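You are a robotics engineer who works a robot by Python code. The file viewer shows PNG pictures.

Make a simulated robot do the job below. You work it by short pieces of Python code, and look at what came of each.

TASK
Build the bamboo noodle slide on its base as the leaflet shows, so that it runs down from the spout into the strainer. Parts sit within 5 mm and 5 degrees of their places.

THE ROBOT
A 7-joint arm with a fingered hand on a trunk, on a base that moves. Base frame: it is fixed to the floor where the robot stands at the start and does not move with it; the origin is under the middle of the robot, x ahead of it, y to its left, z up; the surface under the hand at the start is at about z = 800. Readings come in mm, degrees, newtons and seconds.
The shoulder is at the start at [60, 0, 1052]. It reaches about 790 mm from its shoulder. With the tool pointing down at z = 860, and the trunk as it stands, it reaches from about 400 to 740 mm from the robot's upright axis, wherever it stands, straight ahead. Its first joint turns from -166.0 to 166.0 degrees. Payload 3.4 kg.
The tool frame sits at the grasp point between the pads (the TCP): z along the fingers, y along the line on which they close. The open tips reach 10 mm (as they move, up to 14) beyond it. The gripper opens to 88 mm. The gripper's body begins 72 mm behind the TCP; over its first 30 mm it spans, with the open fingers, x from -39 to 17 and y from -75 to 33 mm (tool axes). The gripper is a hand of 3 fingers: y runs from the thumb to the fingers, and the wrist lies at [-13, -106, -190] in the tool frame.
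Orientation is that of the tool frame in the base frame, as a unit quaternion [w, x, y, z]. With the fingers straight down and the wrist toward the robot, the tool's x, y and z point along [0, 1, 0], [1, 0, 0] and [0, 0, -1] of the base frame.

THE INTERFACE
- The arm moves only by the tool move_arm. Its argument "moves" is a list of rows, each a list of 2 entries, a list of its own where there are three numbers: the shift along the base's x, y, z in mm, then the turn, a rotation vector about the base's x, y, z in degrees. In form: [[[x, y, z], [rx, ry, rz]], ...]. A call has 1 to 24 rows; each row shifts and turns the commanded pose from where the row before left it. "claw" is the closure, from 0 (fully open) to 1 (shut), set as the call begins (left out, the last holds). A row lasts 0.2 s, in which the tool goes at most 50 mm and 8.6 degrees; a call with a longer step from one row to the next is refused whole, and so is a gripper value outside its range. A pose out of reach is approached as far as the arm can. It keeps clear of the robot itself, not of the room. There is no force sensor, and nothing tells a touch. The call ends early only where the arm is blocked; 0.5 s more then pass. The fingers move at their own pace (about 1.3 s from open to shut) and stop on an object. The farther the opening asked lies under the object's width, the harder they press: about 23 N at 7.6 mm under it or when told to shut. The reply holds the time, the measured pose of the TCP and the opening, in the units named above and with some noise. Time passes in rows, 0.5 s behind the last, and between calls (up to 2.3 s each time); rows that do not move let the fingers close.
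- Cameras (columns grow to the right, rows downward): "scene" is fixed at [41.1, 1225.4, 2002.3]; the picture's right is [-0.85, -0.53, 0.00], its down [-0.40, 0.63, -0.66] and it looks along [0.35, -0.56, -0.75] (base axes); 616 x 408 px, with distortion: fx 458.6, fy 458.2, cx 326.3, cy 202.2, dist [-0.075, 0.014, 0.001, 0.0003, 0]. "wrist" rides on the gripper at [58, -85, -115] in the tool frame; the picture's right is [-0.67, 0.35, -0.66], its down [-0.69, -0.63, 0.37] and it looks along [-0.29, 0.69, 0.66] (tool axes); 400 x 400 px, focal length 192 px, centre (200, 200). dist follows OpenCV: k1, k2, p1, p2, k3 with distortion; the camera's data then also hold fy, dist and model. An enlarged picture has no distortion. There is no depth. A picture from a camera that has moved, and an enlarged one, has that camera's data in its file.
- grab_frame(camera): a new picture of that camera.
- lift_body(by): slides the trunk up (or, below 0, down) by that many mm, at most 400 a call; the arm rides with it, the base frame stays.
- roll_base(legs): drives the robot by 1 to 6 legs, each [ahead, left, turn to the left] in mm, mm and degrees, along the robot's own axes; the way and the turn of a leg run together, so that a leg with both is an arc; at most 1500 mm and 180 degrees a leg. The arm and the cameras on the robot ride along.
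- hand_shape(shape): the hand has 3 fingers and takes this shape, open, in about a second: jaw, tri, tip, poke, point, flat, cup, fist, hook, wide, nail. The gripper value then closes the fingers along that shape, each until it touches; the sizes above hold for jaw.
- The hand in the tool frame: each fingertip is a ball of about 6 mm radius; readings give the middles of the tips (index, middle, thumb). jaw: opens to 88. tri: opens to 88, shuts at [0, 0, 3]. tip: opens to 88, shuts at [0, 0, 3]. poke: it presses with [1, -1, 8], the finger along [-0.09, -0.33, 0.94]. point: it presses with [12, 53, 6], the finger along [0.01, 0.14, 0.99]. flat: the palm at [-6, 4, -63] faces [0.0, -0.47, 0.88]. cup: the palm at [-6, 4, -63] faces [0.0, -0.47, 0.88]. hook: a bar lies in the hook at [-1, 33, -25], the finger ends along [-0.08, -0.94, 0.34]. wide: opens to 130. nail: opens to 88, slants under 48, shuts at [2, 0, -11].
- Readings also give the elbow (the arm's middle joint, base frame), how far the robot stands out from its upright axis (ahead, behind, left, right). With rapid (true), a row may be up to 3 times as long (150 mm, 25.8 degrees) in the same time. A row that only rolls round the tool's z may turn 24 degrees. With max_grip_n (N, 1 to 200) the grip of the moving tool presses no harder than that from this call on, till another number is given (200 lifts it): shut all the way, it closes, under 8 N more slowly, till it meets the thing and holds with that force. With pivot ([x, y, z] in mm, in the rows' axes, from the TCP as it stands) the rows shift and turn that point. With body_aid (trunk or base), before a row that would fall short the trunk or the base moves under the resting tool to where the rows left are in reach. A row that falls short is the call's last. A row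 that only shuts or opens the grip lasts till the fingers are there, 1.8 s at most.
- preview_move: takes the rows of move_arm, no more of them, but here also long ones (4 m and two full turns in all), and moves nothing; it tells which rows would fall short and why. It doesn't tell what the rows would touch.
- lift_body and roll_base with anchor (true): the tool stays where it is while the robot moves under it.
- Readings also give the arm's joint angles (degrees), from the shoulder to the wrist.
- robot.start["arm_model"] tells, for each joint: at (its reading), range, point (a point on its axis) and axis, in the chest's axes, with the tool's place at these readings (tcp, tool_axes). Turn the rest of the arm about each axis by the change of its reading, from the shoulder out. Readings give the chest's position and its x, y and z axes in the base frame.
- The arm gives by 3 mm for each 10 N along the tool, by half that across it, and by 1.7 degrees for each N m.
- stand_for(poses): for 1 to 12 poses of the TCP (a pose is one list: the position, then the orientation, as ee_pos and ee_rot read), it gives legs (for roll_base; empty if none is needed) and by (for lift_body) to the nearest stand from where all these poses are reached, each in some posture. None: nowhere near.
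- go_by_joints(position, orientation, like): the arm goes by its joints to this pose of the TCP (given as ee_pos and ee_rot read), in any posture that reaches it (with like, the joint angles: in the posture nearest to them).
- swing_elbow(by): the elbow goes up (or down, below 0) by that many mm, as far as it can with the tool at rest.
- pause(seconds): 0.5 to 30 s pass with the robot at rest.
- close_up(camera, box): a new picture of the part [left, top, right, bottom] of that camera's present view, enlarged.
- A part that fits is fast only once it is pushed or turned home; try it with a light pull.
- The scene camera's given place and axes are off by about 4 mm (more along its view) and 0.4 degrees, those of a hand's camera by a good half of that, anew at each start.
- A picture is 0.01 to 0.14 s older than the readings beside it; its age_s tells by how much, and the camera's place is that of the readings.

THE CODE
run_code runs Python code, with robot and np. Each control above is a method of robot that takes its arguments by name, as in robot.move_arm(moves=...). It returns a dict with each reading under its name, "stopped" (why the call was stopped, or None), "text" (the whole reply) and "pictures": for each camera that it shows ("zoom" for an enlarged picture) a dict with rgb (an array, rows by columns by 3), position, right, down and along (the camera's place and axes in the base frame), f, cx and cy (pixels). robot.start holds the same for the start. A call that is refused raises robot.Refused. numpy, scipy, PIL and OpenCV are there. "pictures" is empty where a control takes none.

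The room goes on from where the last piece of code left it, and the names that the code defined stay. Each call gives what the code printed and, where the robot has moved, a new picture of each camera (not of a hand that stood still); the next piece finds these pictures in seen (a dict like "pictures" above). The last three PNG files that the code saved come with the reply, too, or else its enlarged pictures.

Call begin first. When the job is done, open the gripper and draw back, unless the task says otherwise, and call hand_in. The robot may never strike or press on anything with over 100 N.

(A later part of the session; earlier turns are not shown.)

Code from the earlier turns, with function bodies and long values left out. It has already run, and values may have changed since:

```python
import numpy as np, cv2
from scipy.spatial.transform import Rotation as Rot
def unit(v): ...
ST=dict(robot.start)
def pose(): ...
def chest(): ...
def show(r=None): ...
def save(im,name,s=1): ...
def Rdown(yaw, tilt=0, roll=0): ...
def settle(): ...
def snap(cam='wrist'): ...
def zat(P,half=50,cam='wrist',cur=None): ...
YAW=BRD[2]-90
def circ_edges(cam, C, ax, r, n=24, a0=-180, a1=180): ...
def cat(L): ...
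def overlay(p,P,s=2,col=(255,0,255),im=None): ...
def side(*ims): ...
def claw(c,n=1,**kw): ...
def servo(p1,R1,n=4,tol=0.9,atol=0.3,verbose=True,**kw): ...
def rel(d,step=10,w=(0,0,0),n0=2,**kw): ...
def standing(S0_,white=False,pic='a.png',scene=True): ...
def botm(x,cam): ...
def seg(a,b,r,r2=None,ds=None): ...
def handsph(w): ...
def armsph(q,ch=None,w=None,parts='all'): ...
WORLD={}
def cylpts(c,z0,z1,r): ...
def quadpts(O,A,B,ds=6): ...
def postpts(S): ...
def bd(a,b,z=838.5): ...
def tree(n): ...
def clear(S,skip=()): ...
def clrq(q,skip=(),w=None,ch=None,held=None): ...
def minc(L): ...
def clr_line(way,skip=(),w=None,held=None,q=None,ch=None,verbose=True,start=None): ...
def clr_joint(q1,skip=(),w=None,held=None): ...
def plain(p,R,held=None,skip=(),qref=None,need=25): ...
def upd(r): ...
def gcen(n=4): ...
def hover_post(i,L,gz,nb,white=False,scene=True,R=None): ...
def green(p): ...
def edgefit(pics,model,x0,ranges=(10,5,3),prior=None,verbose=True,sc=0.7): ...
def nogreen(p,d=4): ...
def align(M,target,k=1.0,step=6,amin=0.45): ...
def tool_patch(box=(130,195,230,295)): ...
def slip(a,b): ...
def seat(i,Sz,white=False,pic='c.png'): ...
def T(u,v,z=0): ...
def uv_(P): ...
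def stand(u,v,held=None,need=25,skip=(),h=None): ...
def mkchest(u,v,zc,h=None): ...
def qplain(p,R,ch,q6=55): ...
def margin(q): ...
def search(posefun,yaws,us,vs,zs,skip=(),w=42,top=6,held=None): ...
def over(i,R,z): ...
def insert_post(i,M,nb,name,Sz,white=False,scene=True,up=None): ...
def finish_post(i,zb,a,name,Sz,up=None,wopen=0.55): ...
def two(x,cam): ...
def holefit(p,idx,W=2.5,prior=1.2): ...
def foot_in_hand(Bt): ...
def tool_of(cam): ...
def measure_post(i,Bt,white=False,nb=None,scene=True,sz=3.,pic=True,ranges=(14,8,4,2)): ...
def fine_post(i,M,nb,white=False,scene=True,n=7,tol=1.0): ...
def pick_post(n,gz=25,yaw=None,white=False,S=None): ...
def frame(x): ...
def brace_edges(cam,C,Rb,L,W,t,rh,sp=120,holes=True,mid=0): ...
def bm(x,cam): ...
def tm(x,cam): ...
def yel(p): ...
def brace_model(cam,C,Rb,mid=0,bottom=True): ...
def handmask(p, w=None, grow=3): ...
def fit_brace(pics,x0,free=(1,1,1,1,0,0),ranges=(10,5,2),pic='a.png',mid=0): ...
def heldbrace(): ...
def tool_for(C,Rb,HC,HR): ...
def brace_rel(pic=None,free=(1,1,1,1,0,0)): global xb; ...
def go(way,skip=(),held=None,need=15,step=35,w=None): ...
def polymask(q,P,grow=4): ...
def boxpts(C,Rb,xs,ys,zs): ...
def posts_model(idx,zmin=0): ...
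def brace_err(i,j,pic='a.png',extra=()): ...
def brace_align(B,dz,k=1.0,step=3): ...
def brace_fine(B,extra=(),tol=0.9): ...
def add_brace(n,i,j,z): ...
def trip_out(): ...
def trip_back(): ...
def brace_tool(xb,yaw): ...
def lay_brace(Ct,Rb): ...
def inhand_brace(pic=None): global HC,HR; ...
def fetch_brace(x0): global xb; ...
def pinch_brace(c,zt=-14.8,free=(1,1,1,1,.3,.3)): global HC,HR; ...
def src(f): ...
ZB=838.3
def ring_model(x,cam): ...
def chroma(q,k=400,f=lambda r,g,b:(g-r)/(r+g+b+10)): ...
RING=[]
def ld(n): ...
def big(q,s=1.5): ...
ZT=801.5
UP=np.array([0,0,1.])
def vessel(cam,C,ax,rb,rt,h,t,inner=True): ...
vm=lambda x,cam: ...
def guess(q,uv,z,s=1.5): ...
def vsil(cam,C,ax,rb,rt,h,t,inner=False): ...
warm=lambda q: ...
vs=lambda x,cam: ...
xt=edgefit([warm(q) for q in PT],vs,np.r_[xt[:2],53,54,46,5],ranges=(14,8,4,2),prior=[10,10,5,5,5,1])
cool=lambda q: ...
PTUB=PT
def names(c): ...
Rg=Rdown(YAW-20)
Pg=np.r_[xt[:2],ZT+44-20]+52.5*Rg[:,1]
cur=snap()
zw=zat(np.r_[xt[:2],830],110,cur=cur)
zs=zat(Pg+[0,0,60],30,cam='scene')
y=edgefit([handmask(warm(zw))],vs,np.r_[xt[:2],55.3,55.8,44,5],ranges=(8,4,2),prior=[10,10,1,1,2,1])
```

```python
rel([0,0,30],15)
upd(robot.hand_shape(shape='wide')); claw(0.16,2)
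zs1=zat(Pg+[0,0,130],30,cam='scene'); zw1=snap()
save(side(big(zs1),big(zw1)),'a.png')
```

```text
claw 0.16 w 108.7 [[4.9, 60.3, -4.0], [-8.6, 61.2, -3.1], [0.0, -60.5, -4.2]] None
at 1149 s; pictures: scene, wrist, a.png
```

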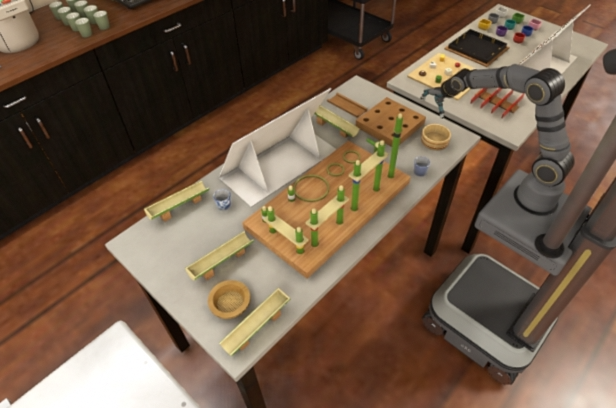

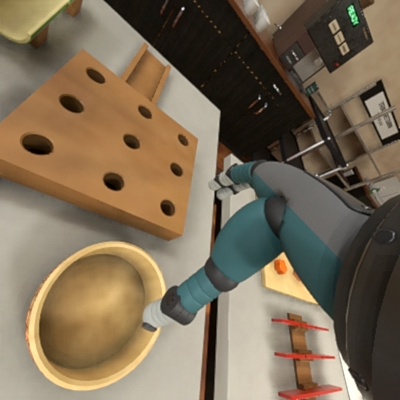

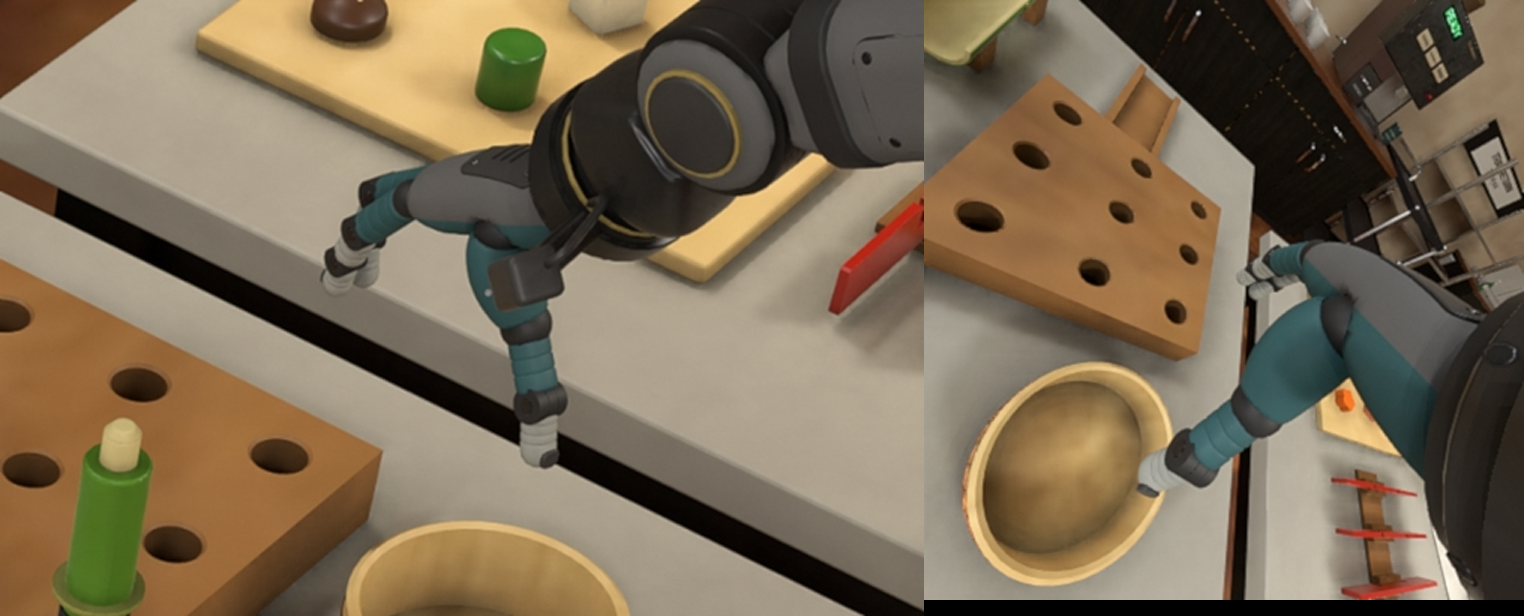

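```python
o=search(lambda y:(np.r_[RING[2][:2],874],Rdown(y)),[YAW+a for a in (-75,-60,-45,-30,0)],[-440,-380],[200,275,350,450],[1017,1100,1200],w=126,top=8)
```

```text
(92.7, np.float64(-69.46837887184434), -440, 200, 1200, {'arm': (67.7, 'redL'), 'hand': (26.1, 'board')}, array([-36.,  77., -38.,  66.,   0.,  38.,  87.]))
(92.7, np.float64(-69.46837887184434), -440, 275, 1100, {'arm': (67.3, 'redL'), 'hand': (26.1, 'board')}, array([-31.,  59., -39.,  78.,  -4.,  37.,  75.]))
(92.7, np.float64(-69.46837887184434), -440, 275, 1200, {'arm': (71.8, 'redL'), 'hand': (26.1, 'board')}, array([-30.,  75., -40.,  71.,   4.,  30.,  77.]))
(92.7, np.float64(-69.46837887184434), -440, 350, 1100, {'arm': (69.6, 'redR'), 'hand': (26.1, 'board')}, array([-22.,  58., -38.,  79.,  -2.,  31.,  66.]))
(92.7, np.float64(-69.46837887184434), -380, 200, 1100, {'arm': (68.9, 'redL'), 'hand': (26.1, 'board')}, array([-51.,  55., -46.,  94.,  -1.,  36.,  82.]))
(92.7, np.float64(-69.46837887184434), -380, 275, 1017, {'arm': (66.4, 'redL'), 'hand': (26.1, 'board')}, array([-39.,  37., -42.,  98., -16.,  38.,  78.]))
(92.7, np.float64(-69.46837887184434), -380, 350, 1017, {'arm': (70.1, 'redR'), 'hand': (26.1, 'board')}, array([-29.,  37., -42.,  98., -14.,  32.,  68.]))
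(np.float64(92.0), np.float64(-69.46837887184434), -380, 200, 1200, {'arm': (72.7, 'redL'), 'hand': (26.1, 'board')}, array([-49.,  72., -45.,  87.,  11.,  29.,  82.]))
at 1149 s; pictures: none, as the robot has not moved
```

```python
claw(0.0,2)
xt=np.r_[405.2,-168.2,55.3,55.8,44,5]
Rg=Rdown(YAW-45); Pg=np.r_[xt[:2],ZT+44-15]+1.0*Rg[:,0]
clr_line([(Pg+[0,0,70],Rg),(Pg,Rg)],skip=('tub',))
go([(Pg+[0,0,45],Rg)],skip=('tub',),step=20); servo(Pg+[0,0,35],Rg); settle(); show()
def look_vessel(x,z0,feat,half=130,scene=True,pic='a.png',prior=(10,10,.5,.5,1,1),model=None):
    m=model or (lambda y,cam:vsil(cam,np.r_[y[:2],z0],UP,*y[2:6]))
    cur=snap(); zw=zat(np.r_[x[:2],z0+x[4]*.6],half,cur=cur); p,R=tool_of(cur)
    y=edgefit([handmask(feat(zw))],m,x,ranges=(10,5,2),prior=list(prior))
    print('  top centre in tool',(R.T@(np.r_[y[:2],z0+y[4]]-p)).round(2))
    ims=[overlay(zw,m(y,zw)[0],1.5)]
    if scene:
        zs=zat(np.r_[x[:2],z0+x[4]],25,cam='scene'); ims.append(overlay(zs,m(y,zs)[0],1.5))
    save(side(*ims),pic); return y,R.T@(np.r_[y[:2],z0+y[4]]-p)
y,c=look_vessel(xt,ZT,warm)
```

```text
claw 0.0 w 129.5 [[5.0, 70.0, -12.1], [-9.1, 71.0, -11.3], [0.4, -72.3, -12.8]] None
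clearance {'arm': (129.7, 'cup1'), 'hand': (18.3, 'table')} ik err 0.0 q [-34.  31. -40. 116. -30.  15.  75.]
clearance {'arm': (170.8, 'cup1'), 'hand': (44.3, 'rack')} ik err 0.0 q [-38.  24. -44. 115. -25.  21.  66.]
servo err [ 0.11 -0.42 -0.2 ] [0.11 0.03 0.  ]
t 1154.0 p [ 405.9 -167.2  865.7] z [ 0.001 -0.002 -1.   ] y [ 0.581 -0.814  0.002] grip 129.6 q [-36.5, 25.4, -42.8, 115.6, -25.5, 19.6, 67.5] stopped None
fit [ 406.88 -168.41   55.21   55.81   43.      5.  ] med 0.28 inl 0.87 n 31
  top centre in tool [ 0.18  1.65 19.97]
at 1154 s; pictures: scene, wrist, a.png
```

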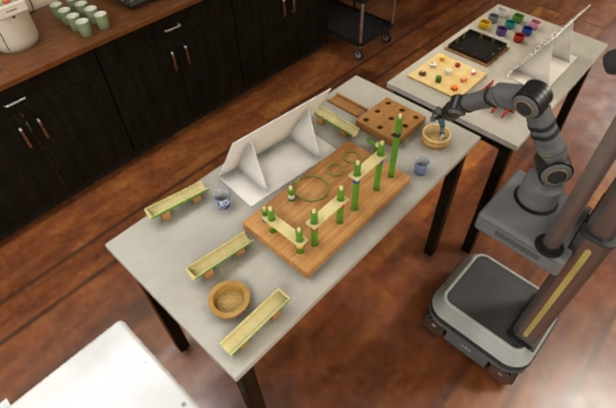

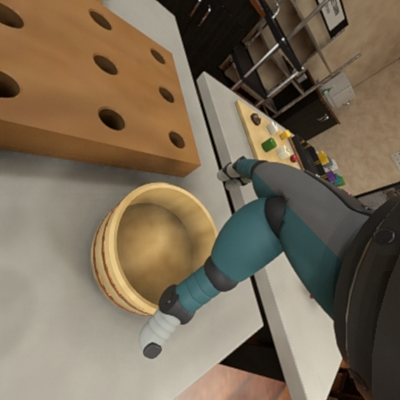

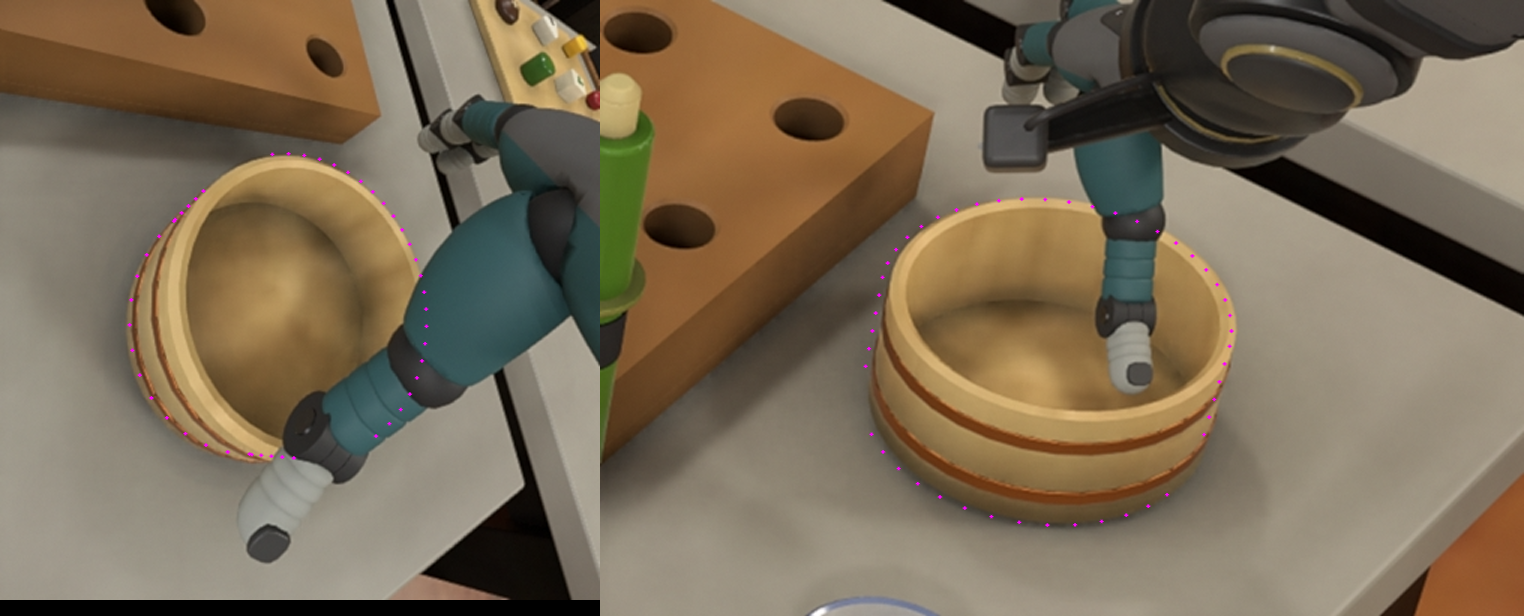

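```python
p,R=pose(); r=rel(R@np.array([1.0,1.0,35.5]),7); assert not r['stopped']; settle()
y,c=look_vessel(xt,ZT,warm,half=150)
show()
```

```text
fit [ 407.32 -172.64   55.34   56.01   44.5     5.  ] med 0.54 inl 0.73 n 22
  top centre in tool [ -0.91   2.61 -14.76]
t 1157.3 p [ 406.7 -168.9  830.5] z [-0.002 -0.001 -1.   ] y [ 0.581 -0.814 -0.001] grip 129.5 q [-35.0, 31.9, -41.4, 115.4, -24.0, 14.3, 69.4] stopped None
at 1157 s; pictures: scene, wrist, a.png
```

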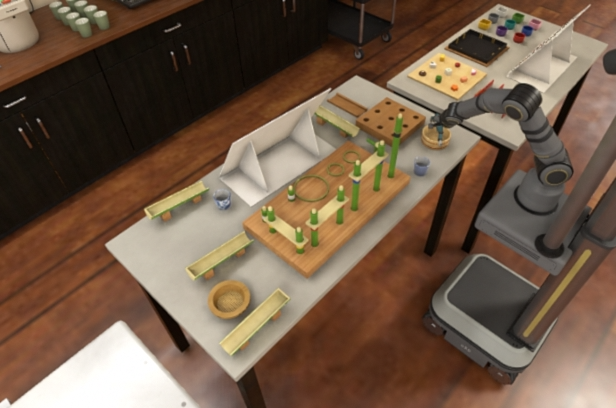

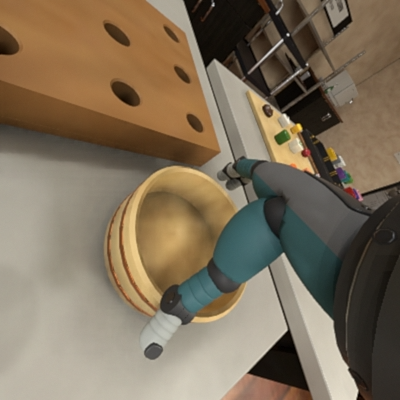

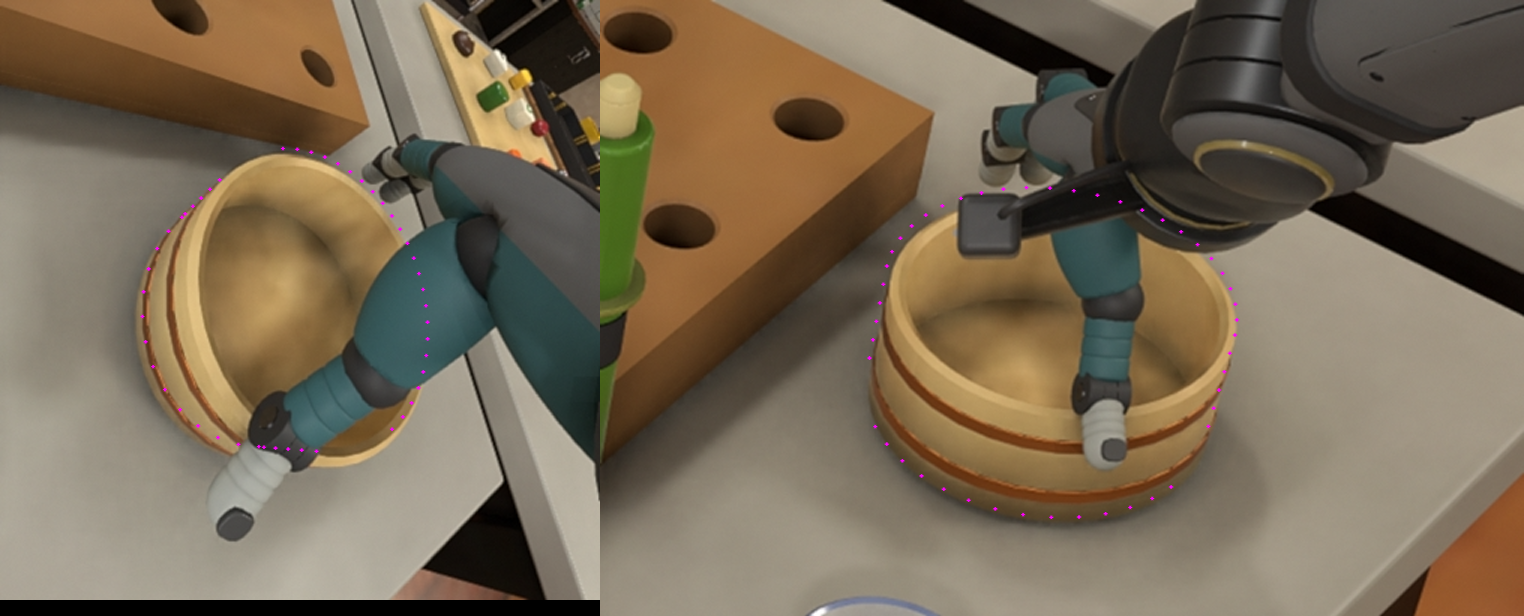

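```python
claw(0.45,3,max_grip_n=8); settle()
cur=snap(); ZW0=zat(pose()[0],150,cur=cur)
rel([0,0,15],4); settle(); show(); print(ST['fingertips'])
cur=snap(); ZW1=zat(pose()[0],150,cur=cur); zs=zat(np.r_[xt[:2],ZT+44],25,cam='scene')
save(side(big(ZW0,1.2),big(ZW1,1.2),big(zs,1)),'a.png')
```

```text
claw 0.45 w 110.7 [[6.1, 57.8, -3.1], [-8.8, 57.8, -1.4], [-0.7, -64.1, -6.5]] None
t 1161.8 p [ 405.9 -169.1  844.6] z [ 0.  0. -1.] y [ 0.581 -0.814  0.   ] grip 69.9 q [-35.5, 29.1, -42.1, 115.6, -24.5, 16.4, 68.3] stopped None
[[5.3, 39.2, 2.9], [-8.7, 40.9, 3.7], [-0.3, -42.4, 1.5]]
at 1162 s; pictures: scene, wrist, a.png
```

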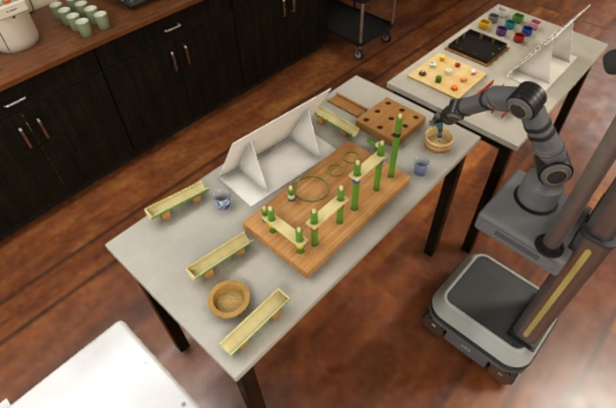

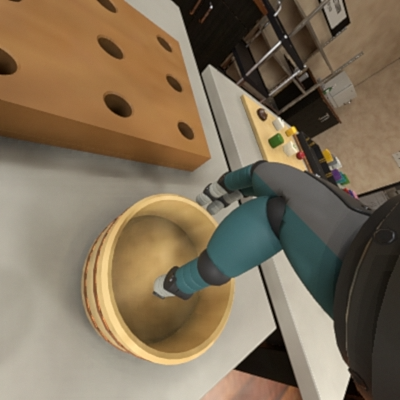

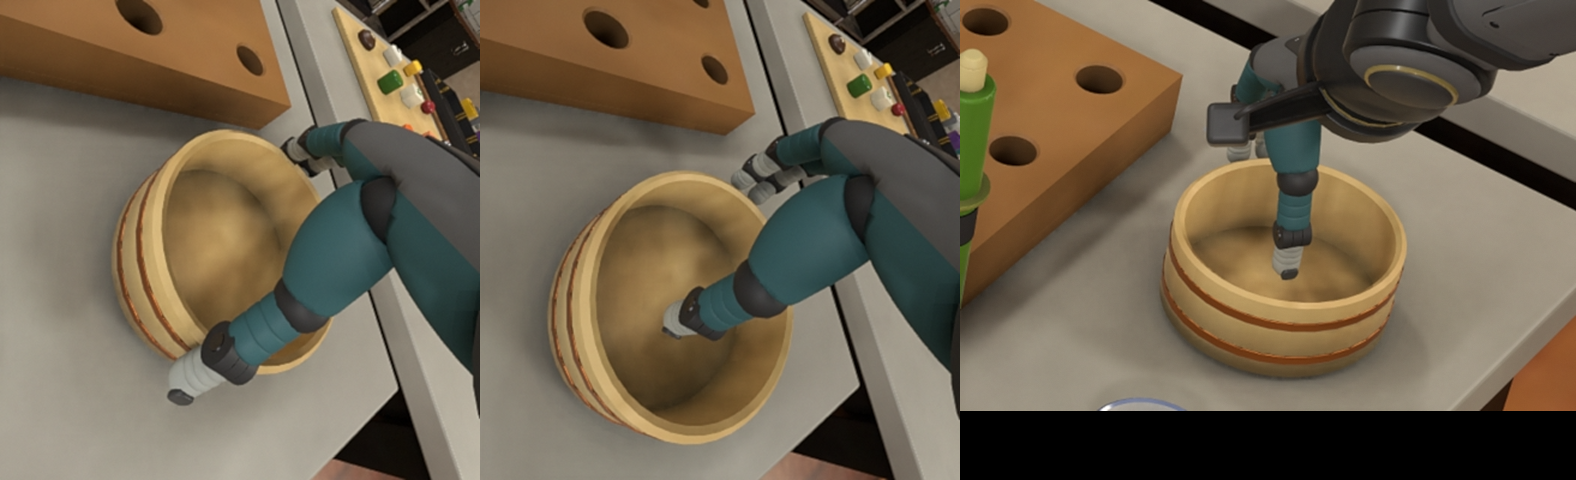

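```python
claw(0.38,2); rel([0,0,55],8)
upd(robot.hand_shape(shape='jaw')); claw(0.68,2); settle()
cur=snap(); zw=zat(np.r_[393,-152,830],120,cur=cur); zs=zat(np.r_[393,-152,845],25,cam='scene')
y=edgefit([warm(zs)],vs,np.r_[393,-152,55.3,55.8,44,5],ranges=(20,10,4,2),prior=[10,10,.5,.5,1,1])
y=edgefit([handmask(warm(zw))],vs,y,ranges=(8,4,2),prior=[10,10,.5,.5,1,1])
save(side(overlay(zw,vs(y,zw)[0],1.5),overlay(zs,vs(y,zs)[0],1.5)),'a.png')
```

```text
claw 0.38 w 80.4 [[4.7, 47.3, 3.0], [-9.0, 46.3, 3.2], [0.0, -47.7, 1.8]] None
claw 0.68 w 27.3 [[5.2, 20.7, 4.1], [-8.5, 19.9, 3.1], [0.4, -20.7, 3.1]] None
fit [ 388.82 -158.32   54.83   55.21   42.85    5.  ] med 0.35 inl 0.65 n 48
fit [ 388.06 -155.77   55.27   56.16   43.85    5.  ] med 0.27 inl 0.81 n 42
at 1167 s; pictures: scene, wrist, a.png
```

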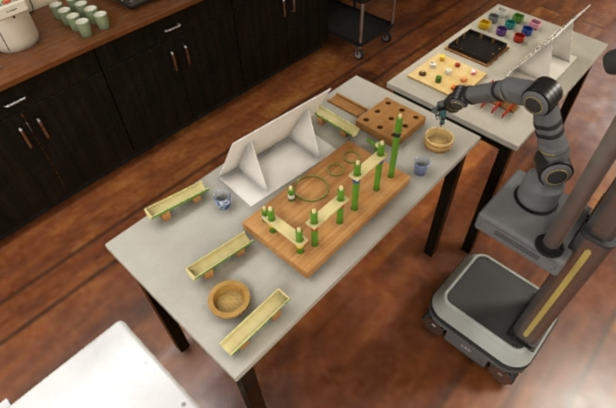

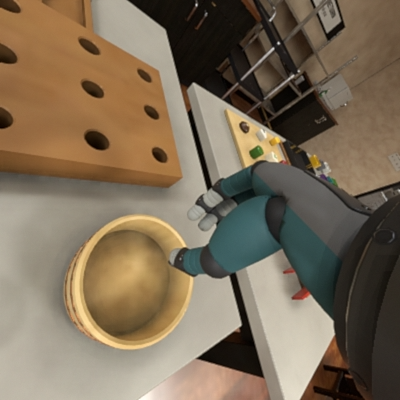

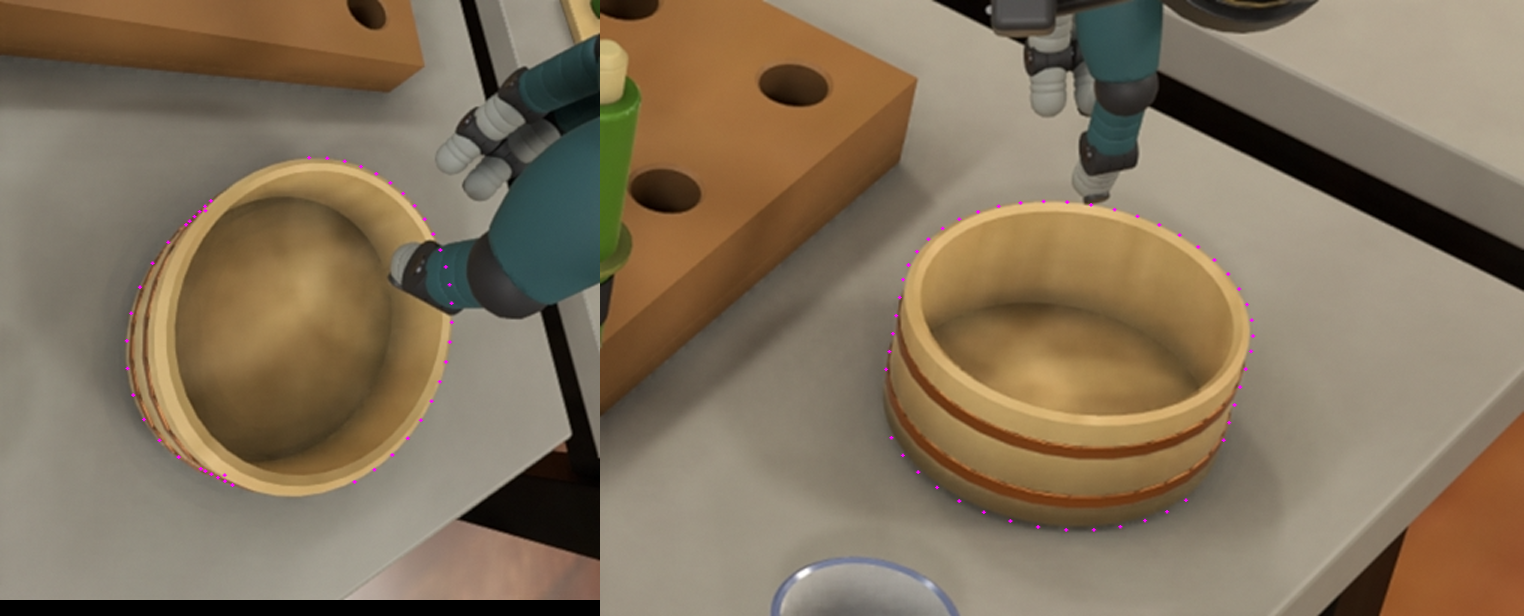

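```python
xt=np.r_[388.4,-156.8,55.3,55.8,44,5]; WORLD['tub']=cylpts(xt,ZT,ZT+44,56)
Rg=Rdown(YAW-35); Pg=np.r_[xt[:2],ZT+44-15]+53*Rg[:,1]+1.0*Rg[:,0]
clr_line([(Pg+[0,0,50],Rg),(Pg,Rg)],skip=('tub',))
go([(Pg+[0,0,50],Rg)],skip=('tub',),step=20); servo(Pg+[0,0,30],Rg); 
r=rel([0,0,-30],6); assert not r['stopped']; servo(Pg,Rg); settle(); show()
cur=snap(); zw=zat(pose()[0]-Rg[:,1]*40,140,cur=cur); zs=zat(np.r_[xt[:2],845],25,cam='scene')
save(side(overlay(zw,vs(xt,zw)[0],1.5),overlay(zs,vs(xt,zs)[0],1.5)),'a.png')
```

```text
clearance {'arm': (121.8, 'tub'), 'hand': (18.3, 'table')} ik err 0.0 q [-20.  31. -31. 111. -18.   9.  49.]
clearance {'arm': (172.2, 'tub'), 'hand': (55.0, 'rack')} ik err 0.0 q [-20.  23. -30. 110. -19.  17.  46.]
servo err [-0.28  0.29 -0.2 ] [-0.13  0.32  0.25]
servo err [ 0.42  1.69 -1.3 ] [-0.26  0.02 -0.11]
t 1176.3 p [ 426.5 -194.8  831.9] z [ 0.001  0.007 -1.   ] y [ 0.717 -0.697 -0.004] grip 27.2 q [-19.2, 31.0, -30.4, 111.2, -17.4, 9.2, 47.7] stopped None
at 1176 s; pictures: scene, wrist, a.png
```

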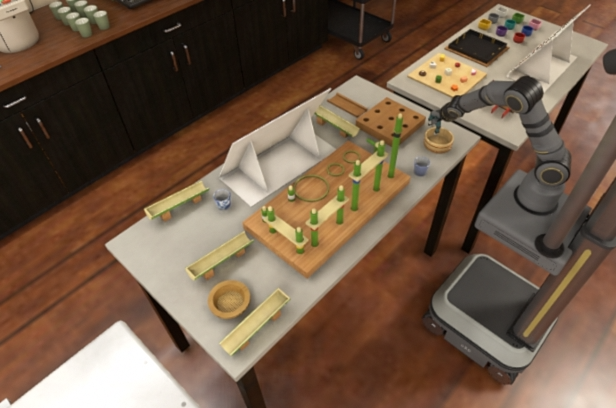

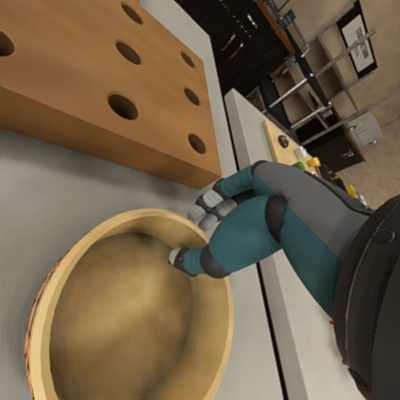

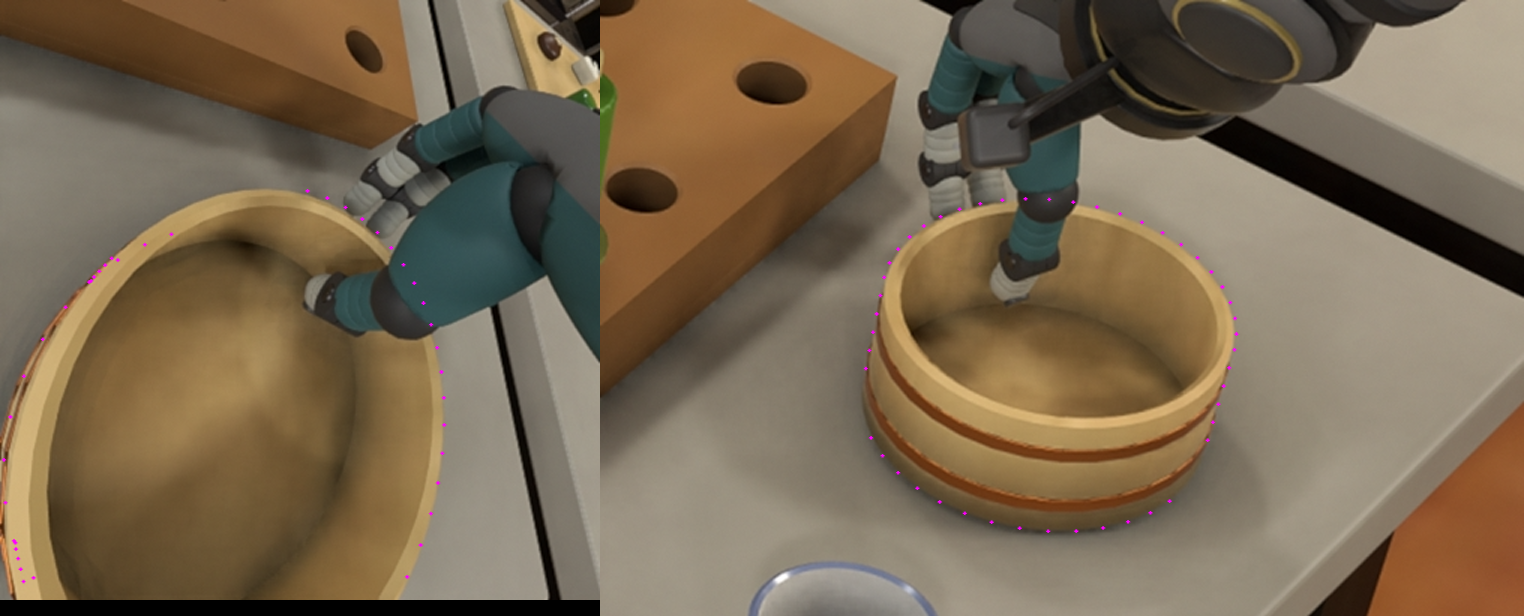

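```python
claw(0.85,2,max_grip_n=20); claw(1.0,3); settle()
cur=snap(); ZW0=zat(pose()[0]-Rg[:,1]*40,150,cur=cur)
rel([0,0,14],3); settle(); show(); print(ST['fingertips'])
cur=snap(); ZW1=zat(pose()[0]-Rg[:,1]*40,150,cur=cur); zs=zat(np.r_[xt[:2],ZT+44],25,cam='scene')
save(side(big(ZW0,1.2),big(ZW1,1.2),big(zs,1)),'a.png')
```

```text
claw 0.85 w 10.2 [[4.8, 13.3, 3.7], [-9.0, 13.3, 3.5], [-0.9, -12.9, 3.1]] None
claw 1.0 w 0.2 [[6.1, 6.2, 3.3], [-10.1, 7.1, 3.1], [-1.4, -4.4, 2.0]] None
t 1181.5 p [ 426.5 -195.8  845.2] z [ 0.002  0.005 -1.   ] y [ 0.717 -0.697 -0.002] grip 0.2 q [-19.1, 28.8, -30.3, 111.1, -17.7, 11.3, 46.8] stopped None
[[6.7, 4.8, 3.0], [-9.2, 6.1, 2.6], [0.3, -5.7, 3.0]]
at 1182 s; pictures: scene, wrist, a.png
```

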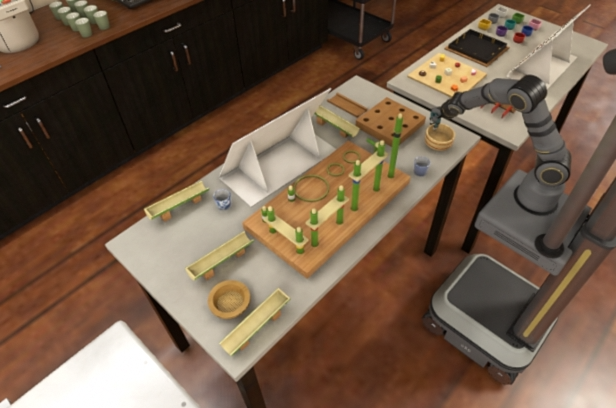

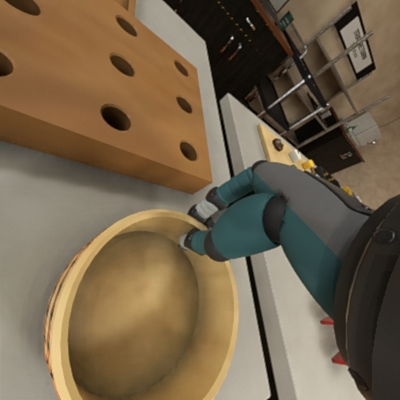

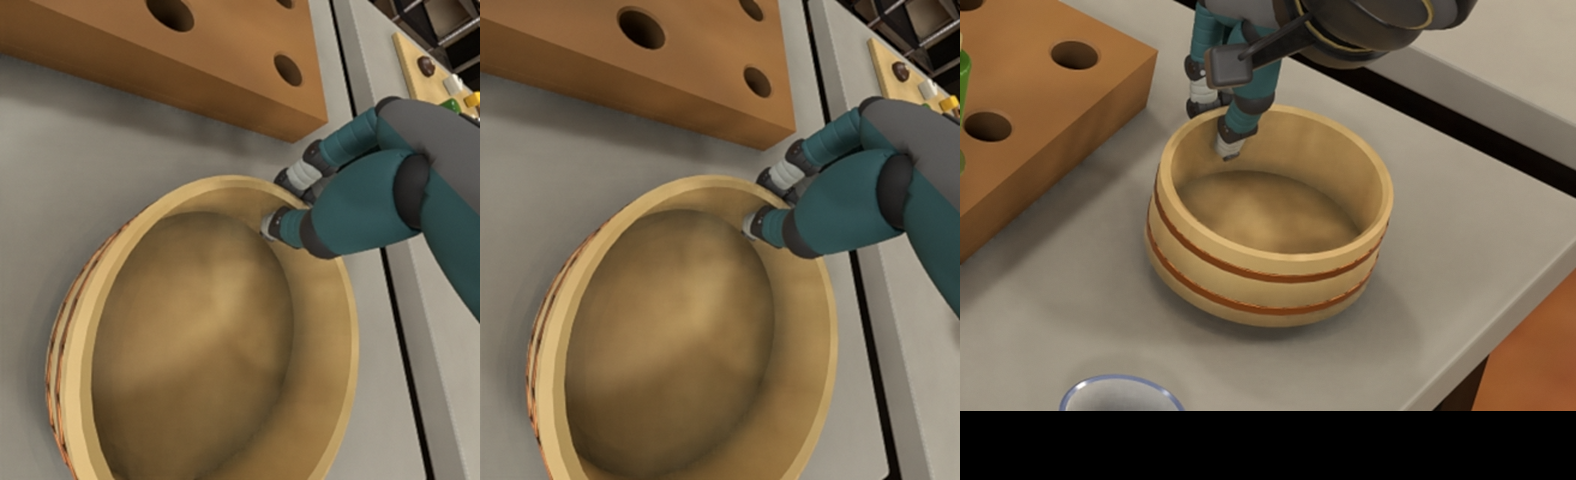

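```python
def axis_of(a,b): return unit([np.tan(np.radians(a)),np.tan(np.radians(b)),1])
def tubm(cam,C,ax,s):
    # s: rb, rt, h, r_in, z_floor ; C = middle of the underside
    rb,rt,h,ri,zf=s; ax=unit(ax); d=cam['position']-C; el=np.degrees(np.arctan2(d@ax-h,np.linalg.norm(d-ax*(d@ax))))
    L=[circ_edges(cam,C+ax*h,ax,ri,36),circ_edges(cam,C+ax*h,ax,rt,20,95,265),circ_edges(cam,C+ax*zf,ax,ri,10,130,230)]
    if cam['position'][2]>1900: L.append(circ_edges(cam,C,ax,rb,14,-65,65))
    return cat(L)
m=lambda x,cam:tubm(cam,np.r_[x[:2],ZT],UP,x[2:7])
x=edgefit(PTUB,m,np.r_[405.2,-168.8,55,55.3,44,50.5,5],ranges=(4,3,2),prior=[3,3,1,1,2,2,3])
save(side(*[overlay(q,m(x,q)[0],1.5) for q in PTUB]),'b.png')
TUBS=x[2:7]
```

```text
fit [ 404.82 -168.92   55.66   55.2    44.44   50.13    5.65] med 0.22 inl 1.00 n 145
at 1182 s; pictures: b.png
```

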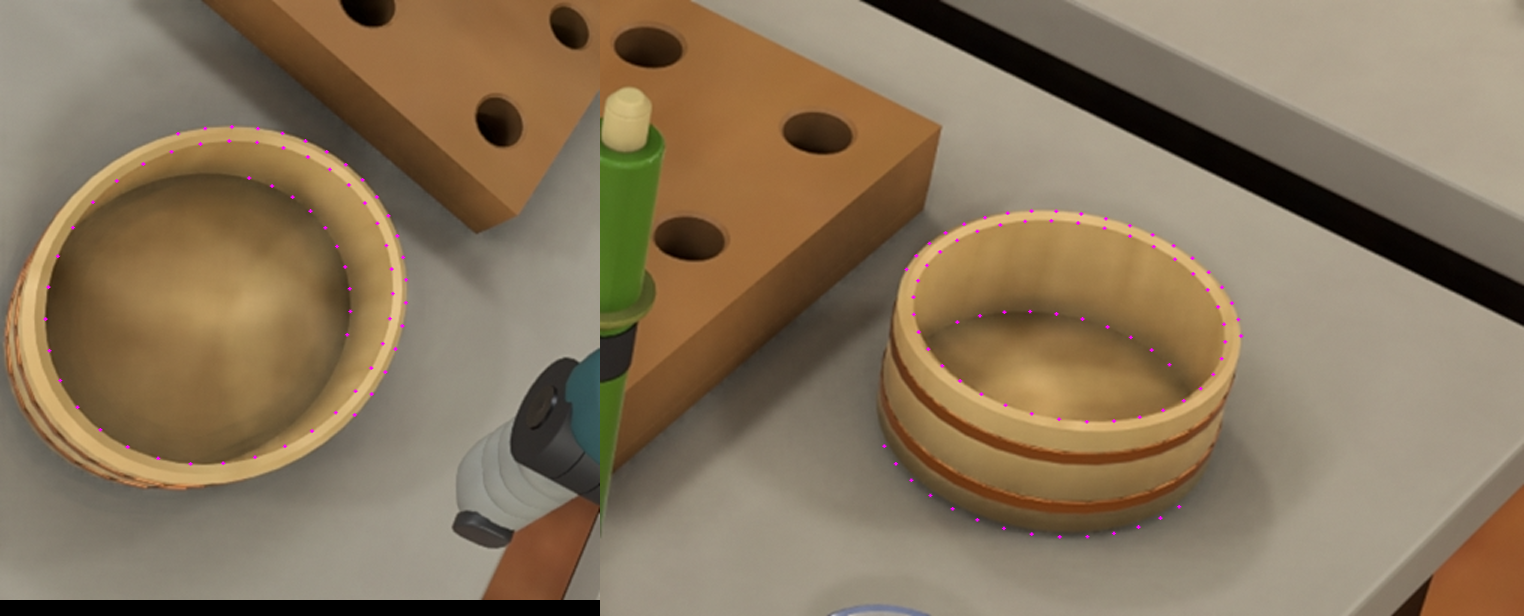

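```python
TUBS[0]=54.3
mt=lambda x,cam:tubm(cam,x[:3],axis_of(x[3],x[4]),TUBS)
def fit_held(m,x0,half=160,ranges=(16,8,4,2),scene=True,pic='a.png',aimz=30,prior=(8,8,5,8,8),shalf=25):
    cur=snap(); zw=handmask(zat(np.array(x0[:3])+[0,0,aimz],half,cur=cur)); p,R=tool_of(cur)
    x=edgefit([zw],m,x0,ranges=ranges,prior=list(prior)); ims=[overlay(zw,m(x,zw)[0],1.5)]
    if scene:
        zs=zat(x[:3]+[0,0,aimz],shalf,cam='scene'); x2=edgefit([zs],m,x,ranges=(4,2),prior=[3,3,1,3,3]); ims.append(overlay(zs,m(x,zs)[0],1.5))
    if pic: save(side(*ims),pic)
    c=R.T@(x[:3]-p); a=R.T@axis_of(x[3],x[4]); print('  in tool',c.round(2),'axis',a.round(3))
    return x,c,a,cur
x,VC,VA,cur=fit_held(mt,np.r_[xt[:2]+[-4,-4],ZT+14,0,0],ranges=(24,16,8,4,2))
```

```text
fit [ 390.32 -164.41  815.38   -1.57    1.55] med 0.01 inl 1.00 n 37
fit [ 389.23 -163.35  814.38   -1.78    1.6 ] med 0.23 inl 0.99 n 79
  in tool [ -3.36 -49.71  29.95] axis [ 0.006 -0.04  -0.999]
at 1182 s; pictures: a.png
```

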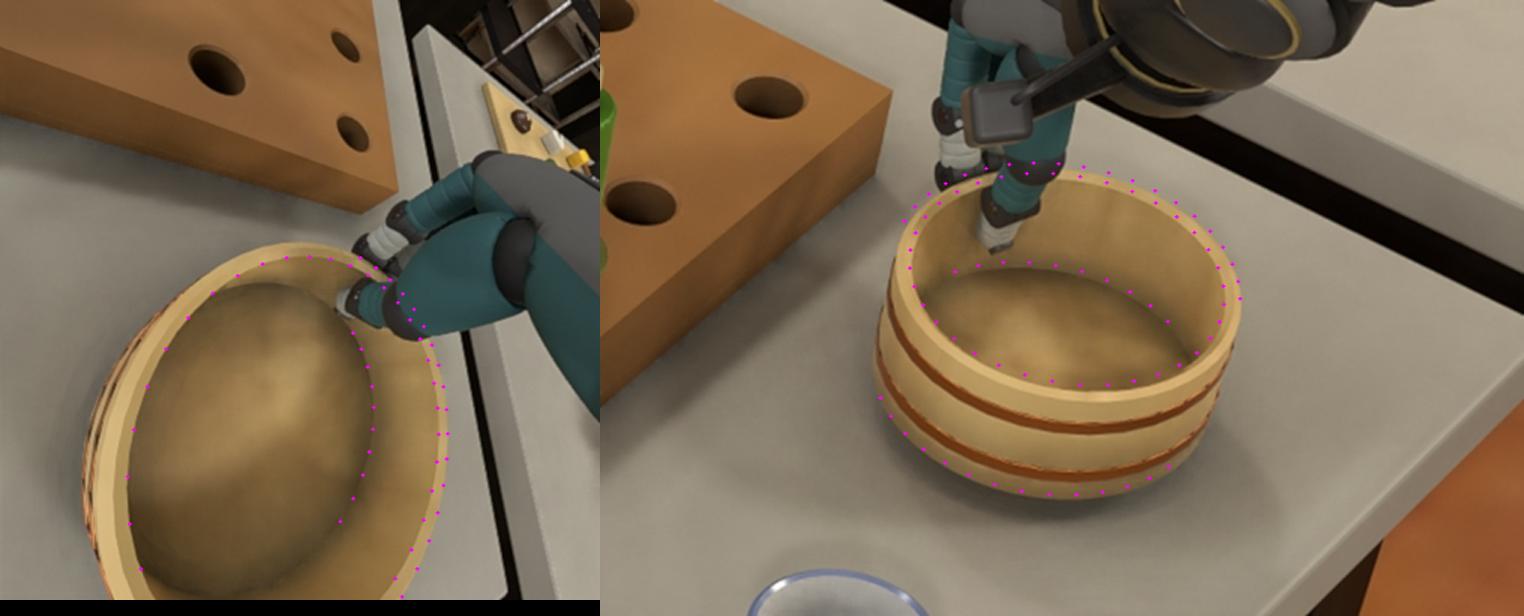

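```python
WORLD.pop('tub',None)
def heldcyl(C,A,r,h):
    a=unit(A); e1=unit(np.cross(a,[1,0,0])); e2=np.cross(a,e1); t=np.linspace(0,2*np.pi,int(r*0.9),endpoint=False)
    return np.vstack([np.c_[C+a*z+(r-3)*(np.outer(np.cos(t),e1)+np.outer(np.sin(t),e2)),np.full(len(t),3)] for z in np.linspace(3,h-3,5)])
held=heldcyl(VC,VA,56,44.4)
p,R=pose()
go([(p+[0,0,100],R),(T(70,-300,1210),Rdown(YAW-50))],held=held,need=8,step=16); show()
def held_guess(C,A):
    p,R=pose(); a=R@A; return np.r_[p+R@C,np.degrees(np.arctan2(a[0],a[2])),np.degrees(np.arctan2(a[1],a[2]))]
x,VC,VA,cur=fit_held(mt,held_guess(VC,VA),scene=False)
```

```text
clearance {'arm': (178.2, 'cup1'), 'hand': (52.8, 'table'), 'held': (30.5, 'table')} ik err 2.0 q [ -5.  42. -26.  14.  -6.  97.  37.]
Traceback (most recent call last):
  File "code156", line 7, in <module>
    go([(p+[0,0,100],R),(T(70,-300,1210),Rdown(YAW-50))],held=held,need=8,step=16); show()
    ~~^^^^^^^^^^^^^^^^^^^^^^^^^^^^^^^^^^^^^^^^^^^^^^^^^^^^^^^^^^^^^^^^^^^^^^^^^^^^
  File "code92", line 4, in go
    assert e<1.5,'reach'; assert min(v[0] for v in o.values())>need,'clearance'
           ^^^^^
AssertionError: reach
at 1182 s; pictures: none, as the robot has not moved
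```

```python
p,R=pose()
go([(p+[0,0,100],R),(T(50,-300,1110),Rdown(YAW-50))],held=held,need=8,step=16); show()
upd(robot.lift_body(by=100)); show(); print(chest()[0])
def held_guess(C,A):
    p,R=pose(); a=R@A; return np.r_[p+R@C,np.degrees(np.arctan2(a[0],a[2])),np.degrees(np.arctan2(a[1],a[2]))]
x,VC,VA,cur=fit_held(mt,held_guess(VC,VA),scene=False)
```

```text
clearance {'arm': (178.2, 'cup1'), 'hand': (52.8, 'table'), 'held': (30.5, 'table')} ik err 0.0 q [-23.  18. -30.  72. -18.  66.  49.]
t 1186.1 p [ 452.2 -169.6 1110.8] z [-0.003 -0.003 -1.   ] y [ 0.507 -0.862  0.001] grip 0.2 q [-23.0, 18.5, -29.8, 71.5, -18.3, 66.8, 49.5] stopped None
t 1187.9 p [ 453.8 -169.9 1210.4] z [-0.003 -0.003 -1.   ] y [ 0.507 -0.862  0.001] grip 0.2 q [-22.6, 18.5, -29.2, 71.6, -18.6, 66.6, 49.7] stopped None
[ -80.5   -6.9 1116.7]
fit [ 427.13 -128.15 1179.12   -0.75    4.24] med 0.06 inl 0.95 n 37
  in tool [ -1.58 -49.05  31.32] axis [ 0.022 -0.07  -0.997]
at 1188 s; pictures: scene, wrist, a.png
```

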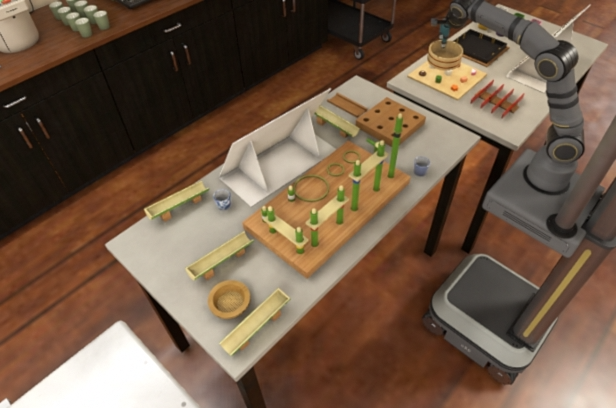

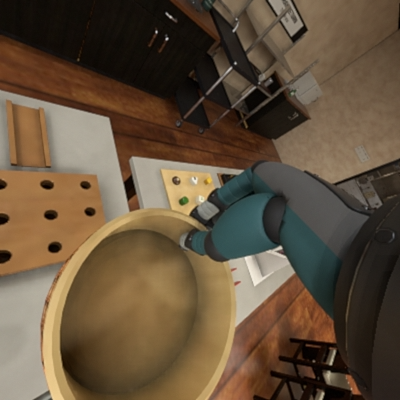

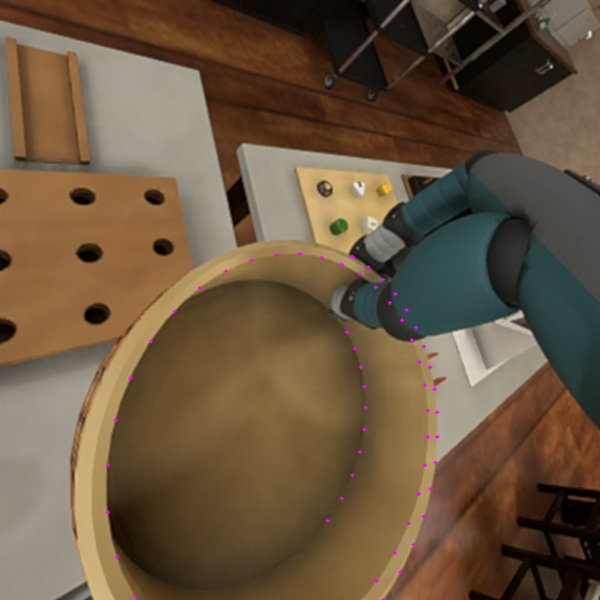

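```python
held=heldcyl(VC,VA,56,44.4)
stand(-480,290,held); stand(-395,290,held); show()
x,VC,VA,cur=fit_held(mt,held_guess(VC,VA),scene=False)
def level_tool(yaw,A):
    R=Rdown(yaw); a=R@A; w=np.cross(a,UP); return Rot.from_rotvec(w/np.linalg.norm(w)*np.arcsin(np.linalg.norm(w))).as_matrix()@R
Rt=level_tool(YAW-68,VA); pt=np.r_[RING[2][:2],ZB+25]-Rt@VC
held=heldcyl(VC,VA,56,44.4)
print(uv_(pose()[0]),uv_(pt),pt)
clr_line([(pt+[0,0,200],Rt),(pt,Rt),(pt-[0,0,20],Rt)],held=held)
```

```text
roll {'arm': (227.8, 'black'), 'hand': (98.6, 'black'), 'held': (56.3, 'black')}
base [ 26.7 508.4  -9.5] None
roll {'arm': (278.0, 'blueR'), 'hand': (153.1, 'blueR'), 'held': (120.3, 'blueR')}
base [109.  488.2  -9.3] None
t 1192.4 p [ 646.6  329.9 1210.4] z [-0.005 -0.004 -1.   ] y [ 0.514 -0.858  0.   ] grip 0.2 q [-22.5, 18.5, -29.2, 71.5, -18.6, 66.7, 49.7] stopped None
fit [ 619.77  370.2  1179.39   -0.75    4.19] med 0.01 inl 1.00 n 35
  in tool [ -1.72 -49.04  31.46] axis [ 0.023 -0.07  -0.997]
[159.053 226.283] [188.808 187.589] [669.584 286.839 891.286]
clearance {'arm': (77.2, 'blueR'), 'hand': (22.8, 'board'), 'held': (4.9, 'board')} ik err 0.0 q [-17.  55. -30.  82. -12.  34.  80.]
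at 1192 s; pictures: scene, wrist, a.png
```

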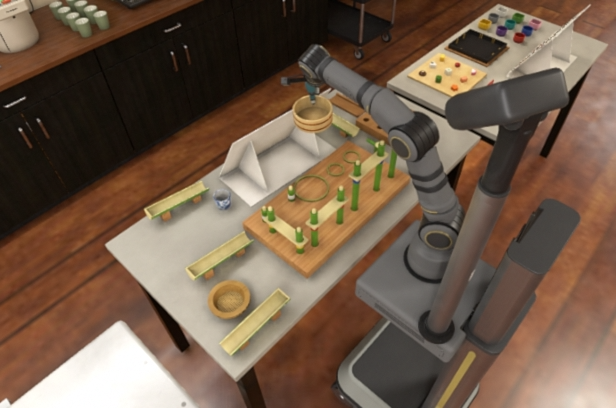

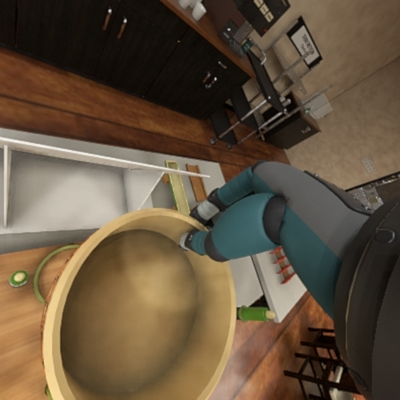

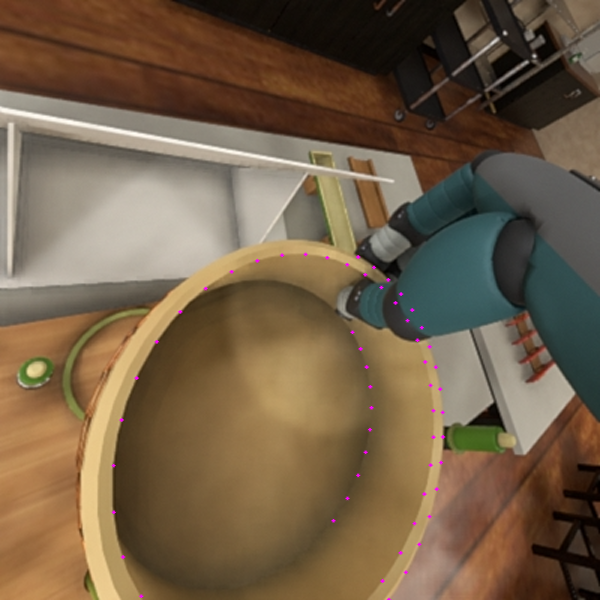

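```python
go([(pt+[0,0,200],Rt),(pt+[0,0,40],Rt)],held=held,need=10,step=18)
go([(pt,Rt)],held=held,need=8,step=10); settle(); show()
x,VC,VA,cur=fit_held(mt,held_guess(VC,VA),scene=True,shalf=30)
print('err',x[:2]-RING[2][:2],x[2]-ZB)
```

```text
clearance {'arm': (103.9, 'blueR'), 'hand': (82.7, 'board'), 'held': (20.4, 'whiteL')} ik err 0.0 q [-18.  47. -30.  83. -12.  40.  76.]
clearance {'arm': (84.4, 'blueR'), 'hand': (42.7, 'board'), 'held': (15.9, 'whiteL')} ik err 0.0 q [-18.  53. -30.  83. -12.  36.  79.]
t 1198.8 p [669.1 287.5 890.1] z [ 0.004  0.069 -0.998] y [ 0.219 -0.973 -0.066] grip 0.2 q [-17.9, 52.7, -30.0, 82.6, -11.9, 35.7, 78.6] stopped None
fit [662.17 338.84 868.93  -4.99  -3.23] med 0.27 inl 0.91 n 32
fit [661.17 338.68 868.76  -5.65  -4.61] med 0.53 inl 0.65 n 57
  in tool [  3.44 -49.89  25.29] axis [-0.076 -0.031 -0.997]
err [4.702 2.322] 30.62611539382874
at 1199 s; pictures: scene, wrist, a.png
```

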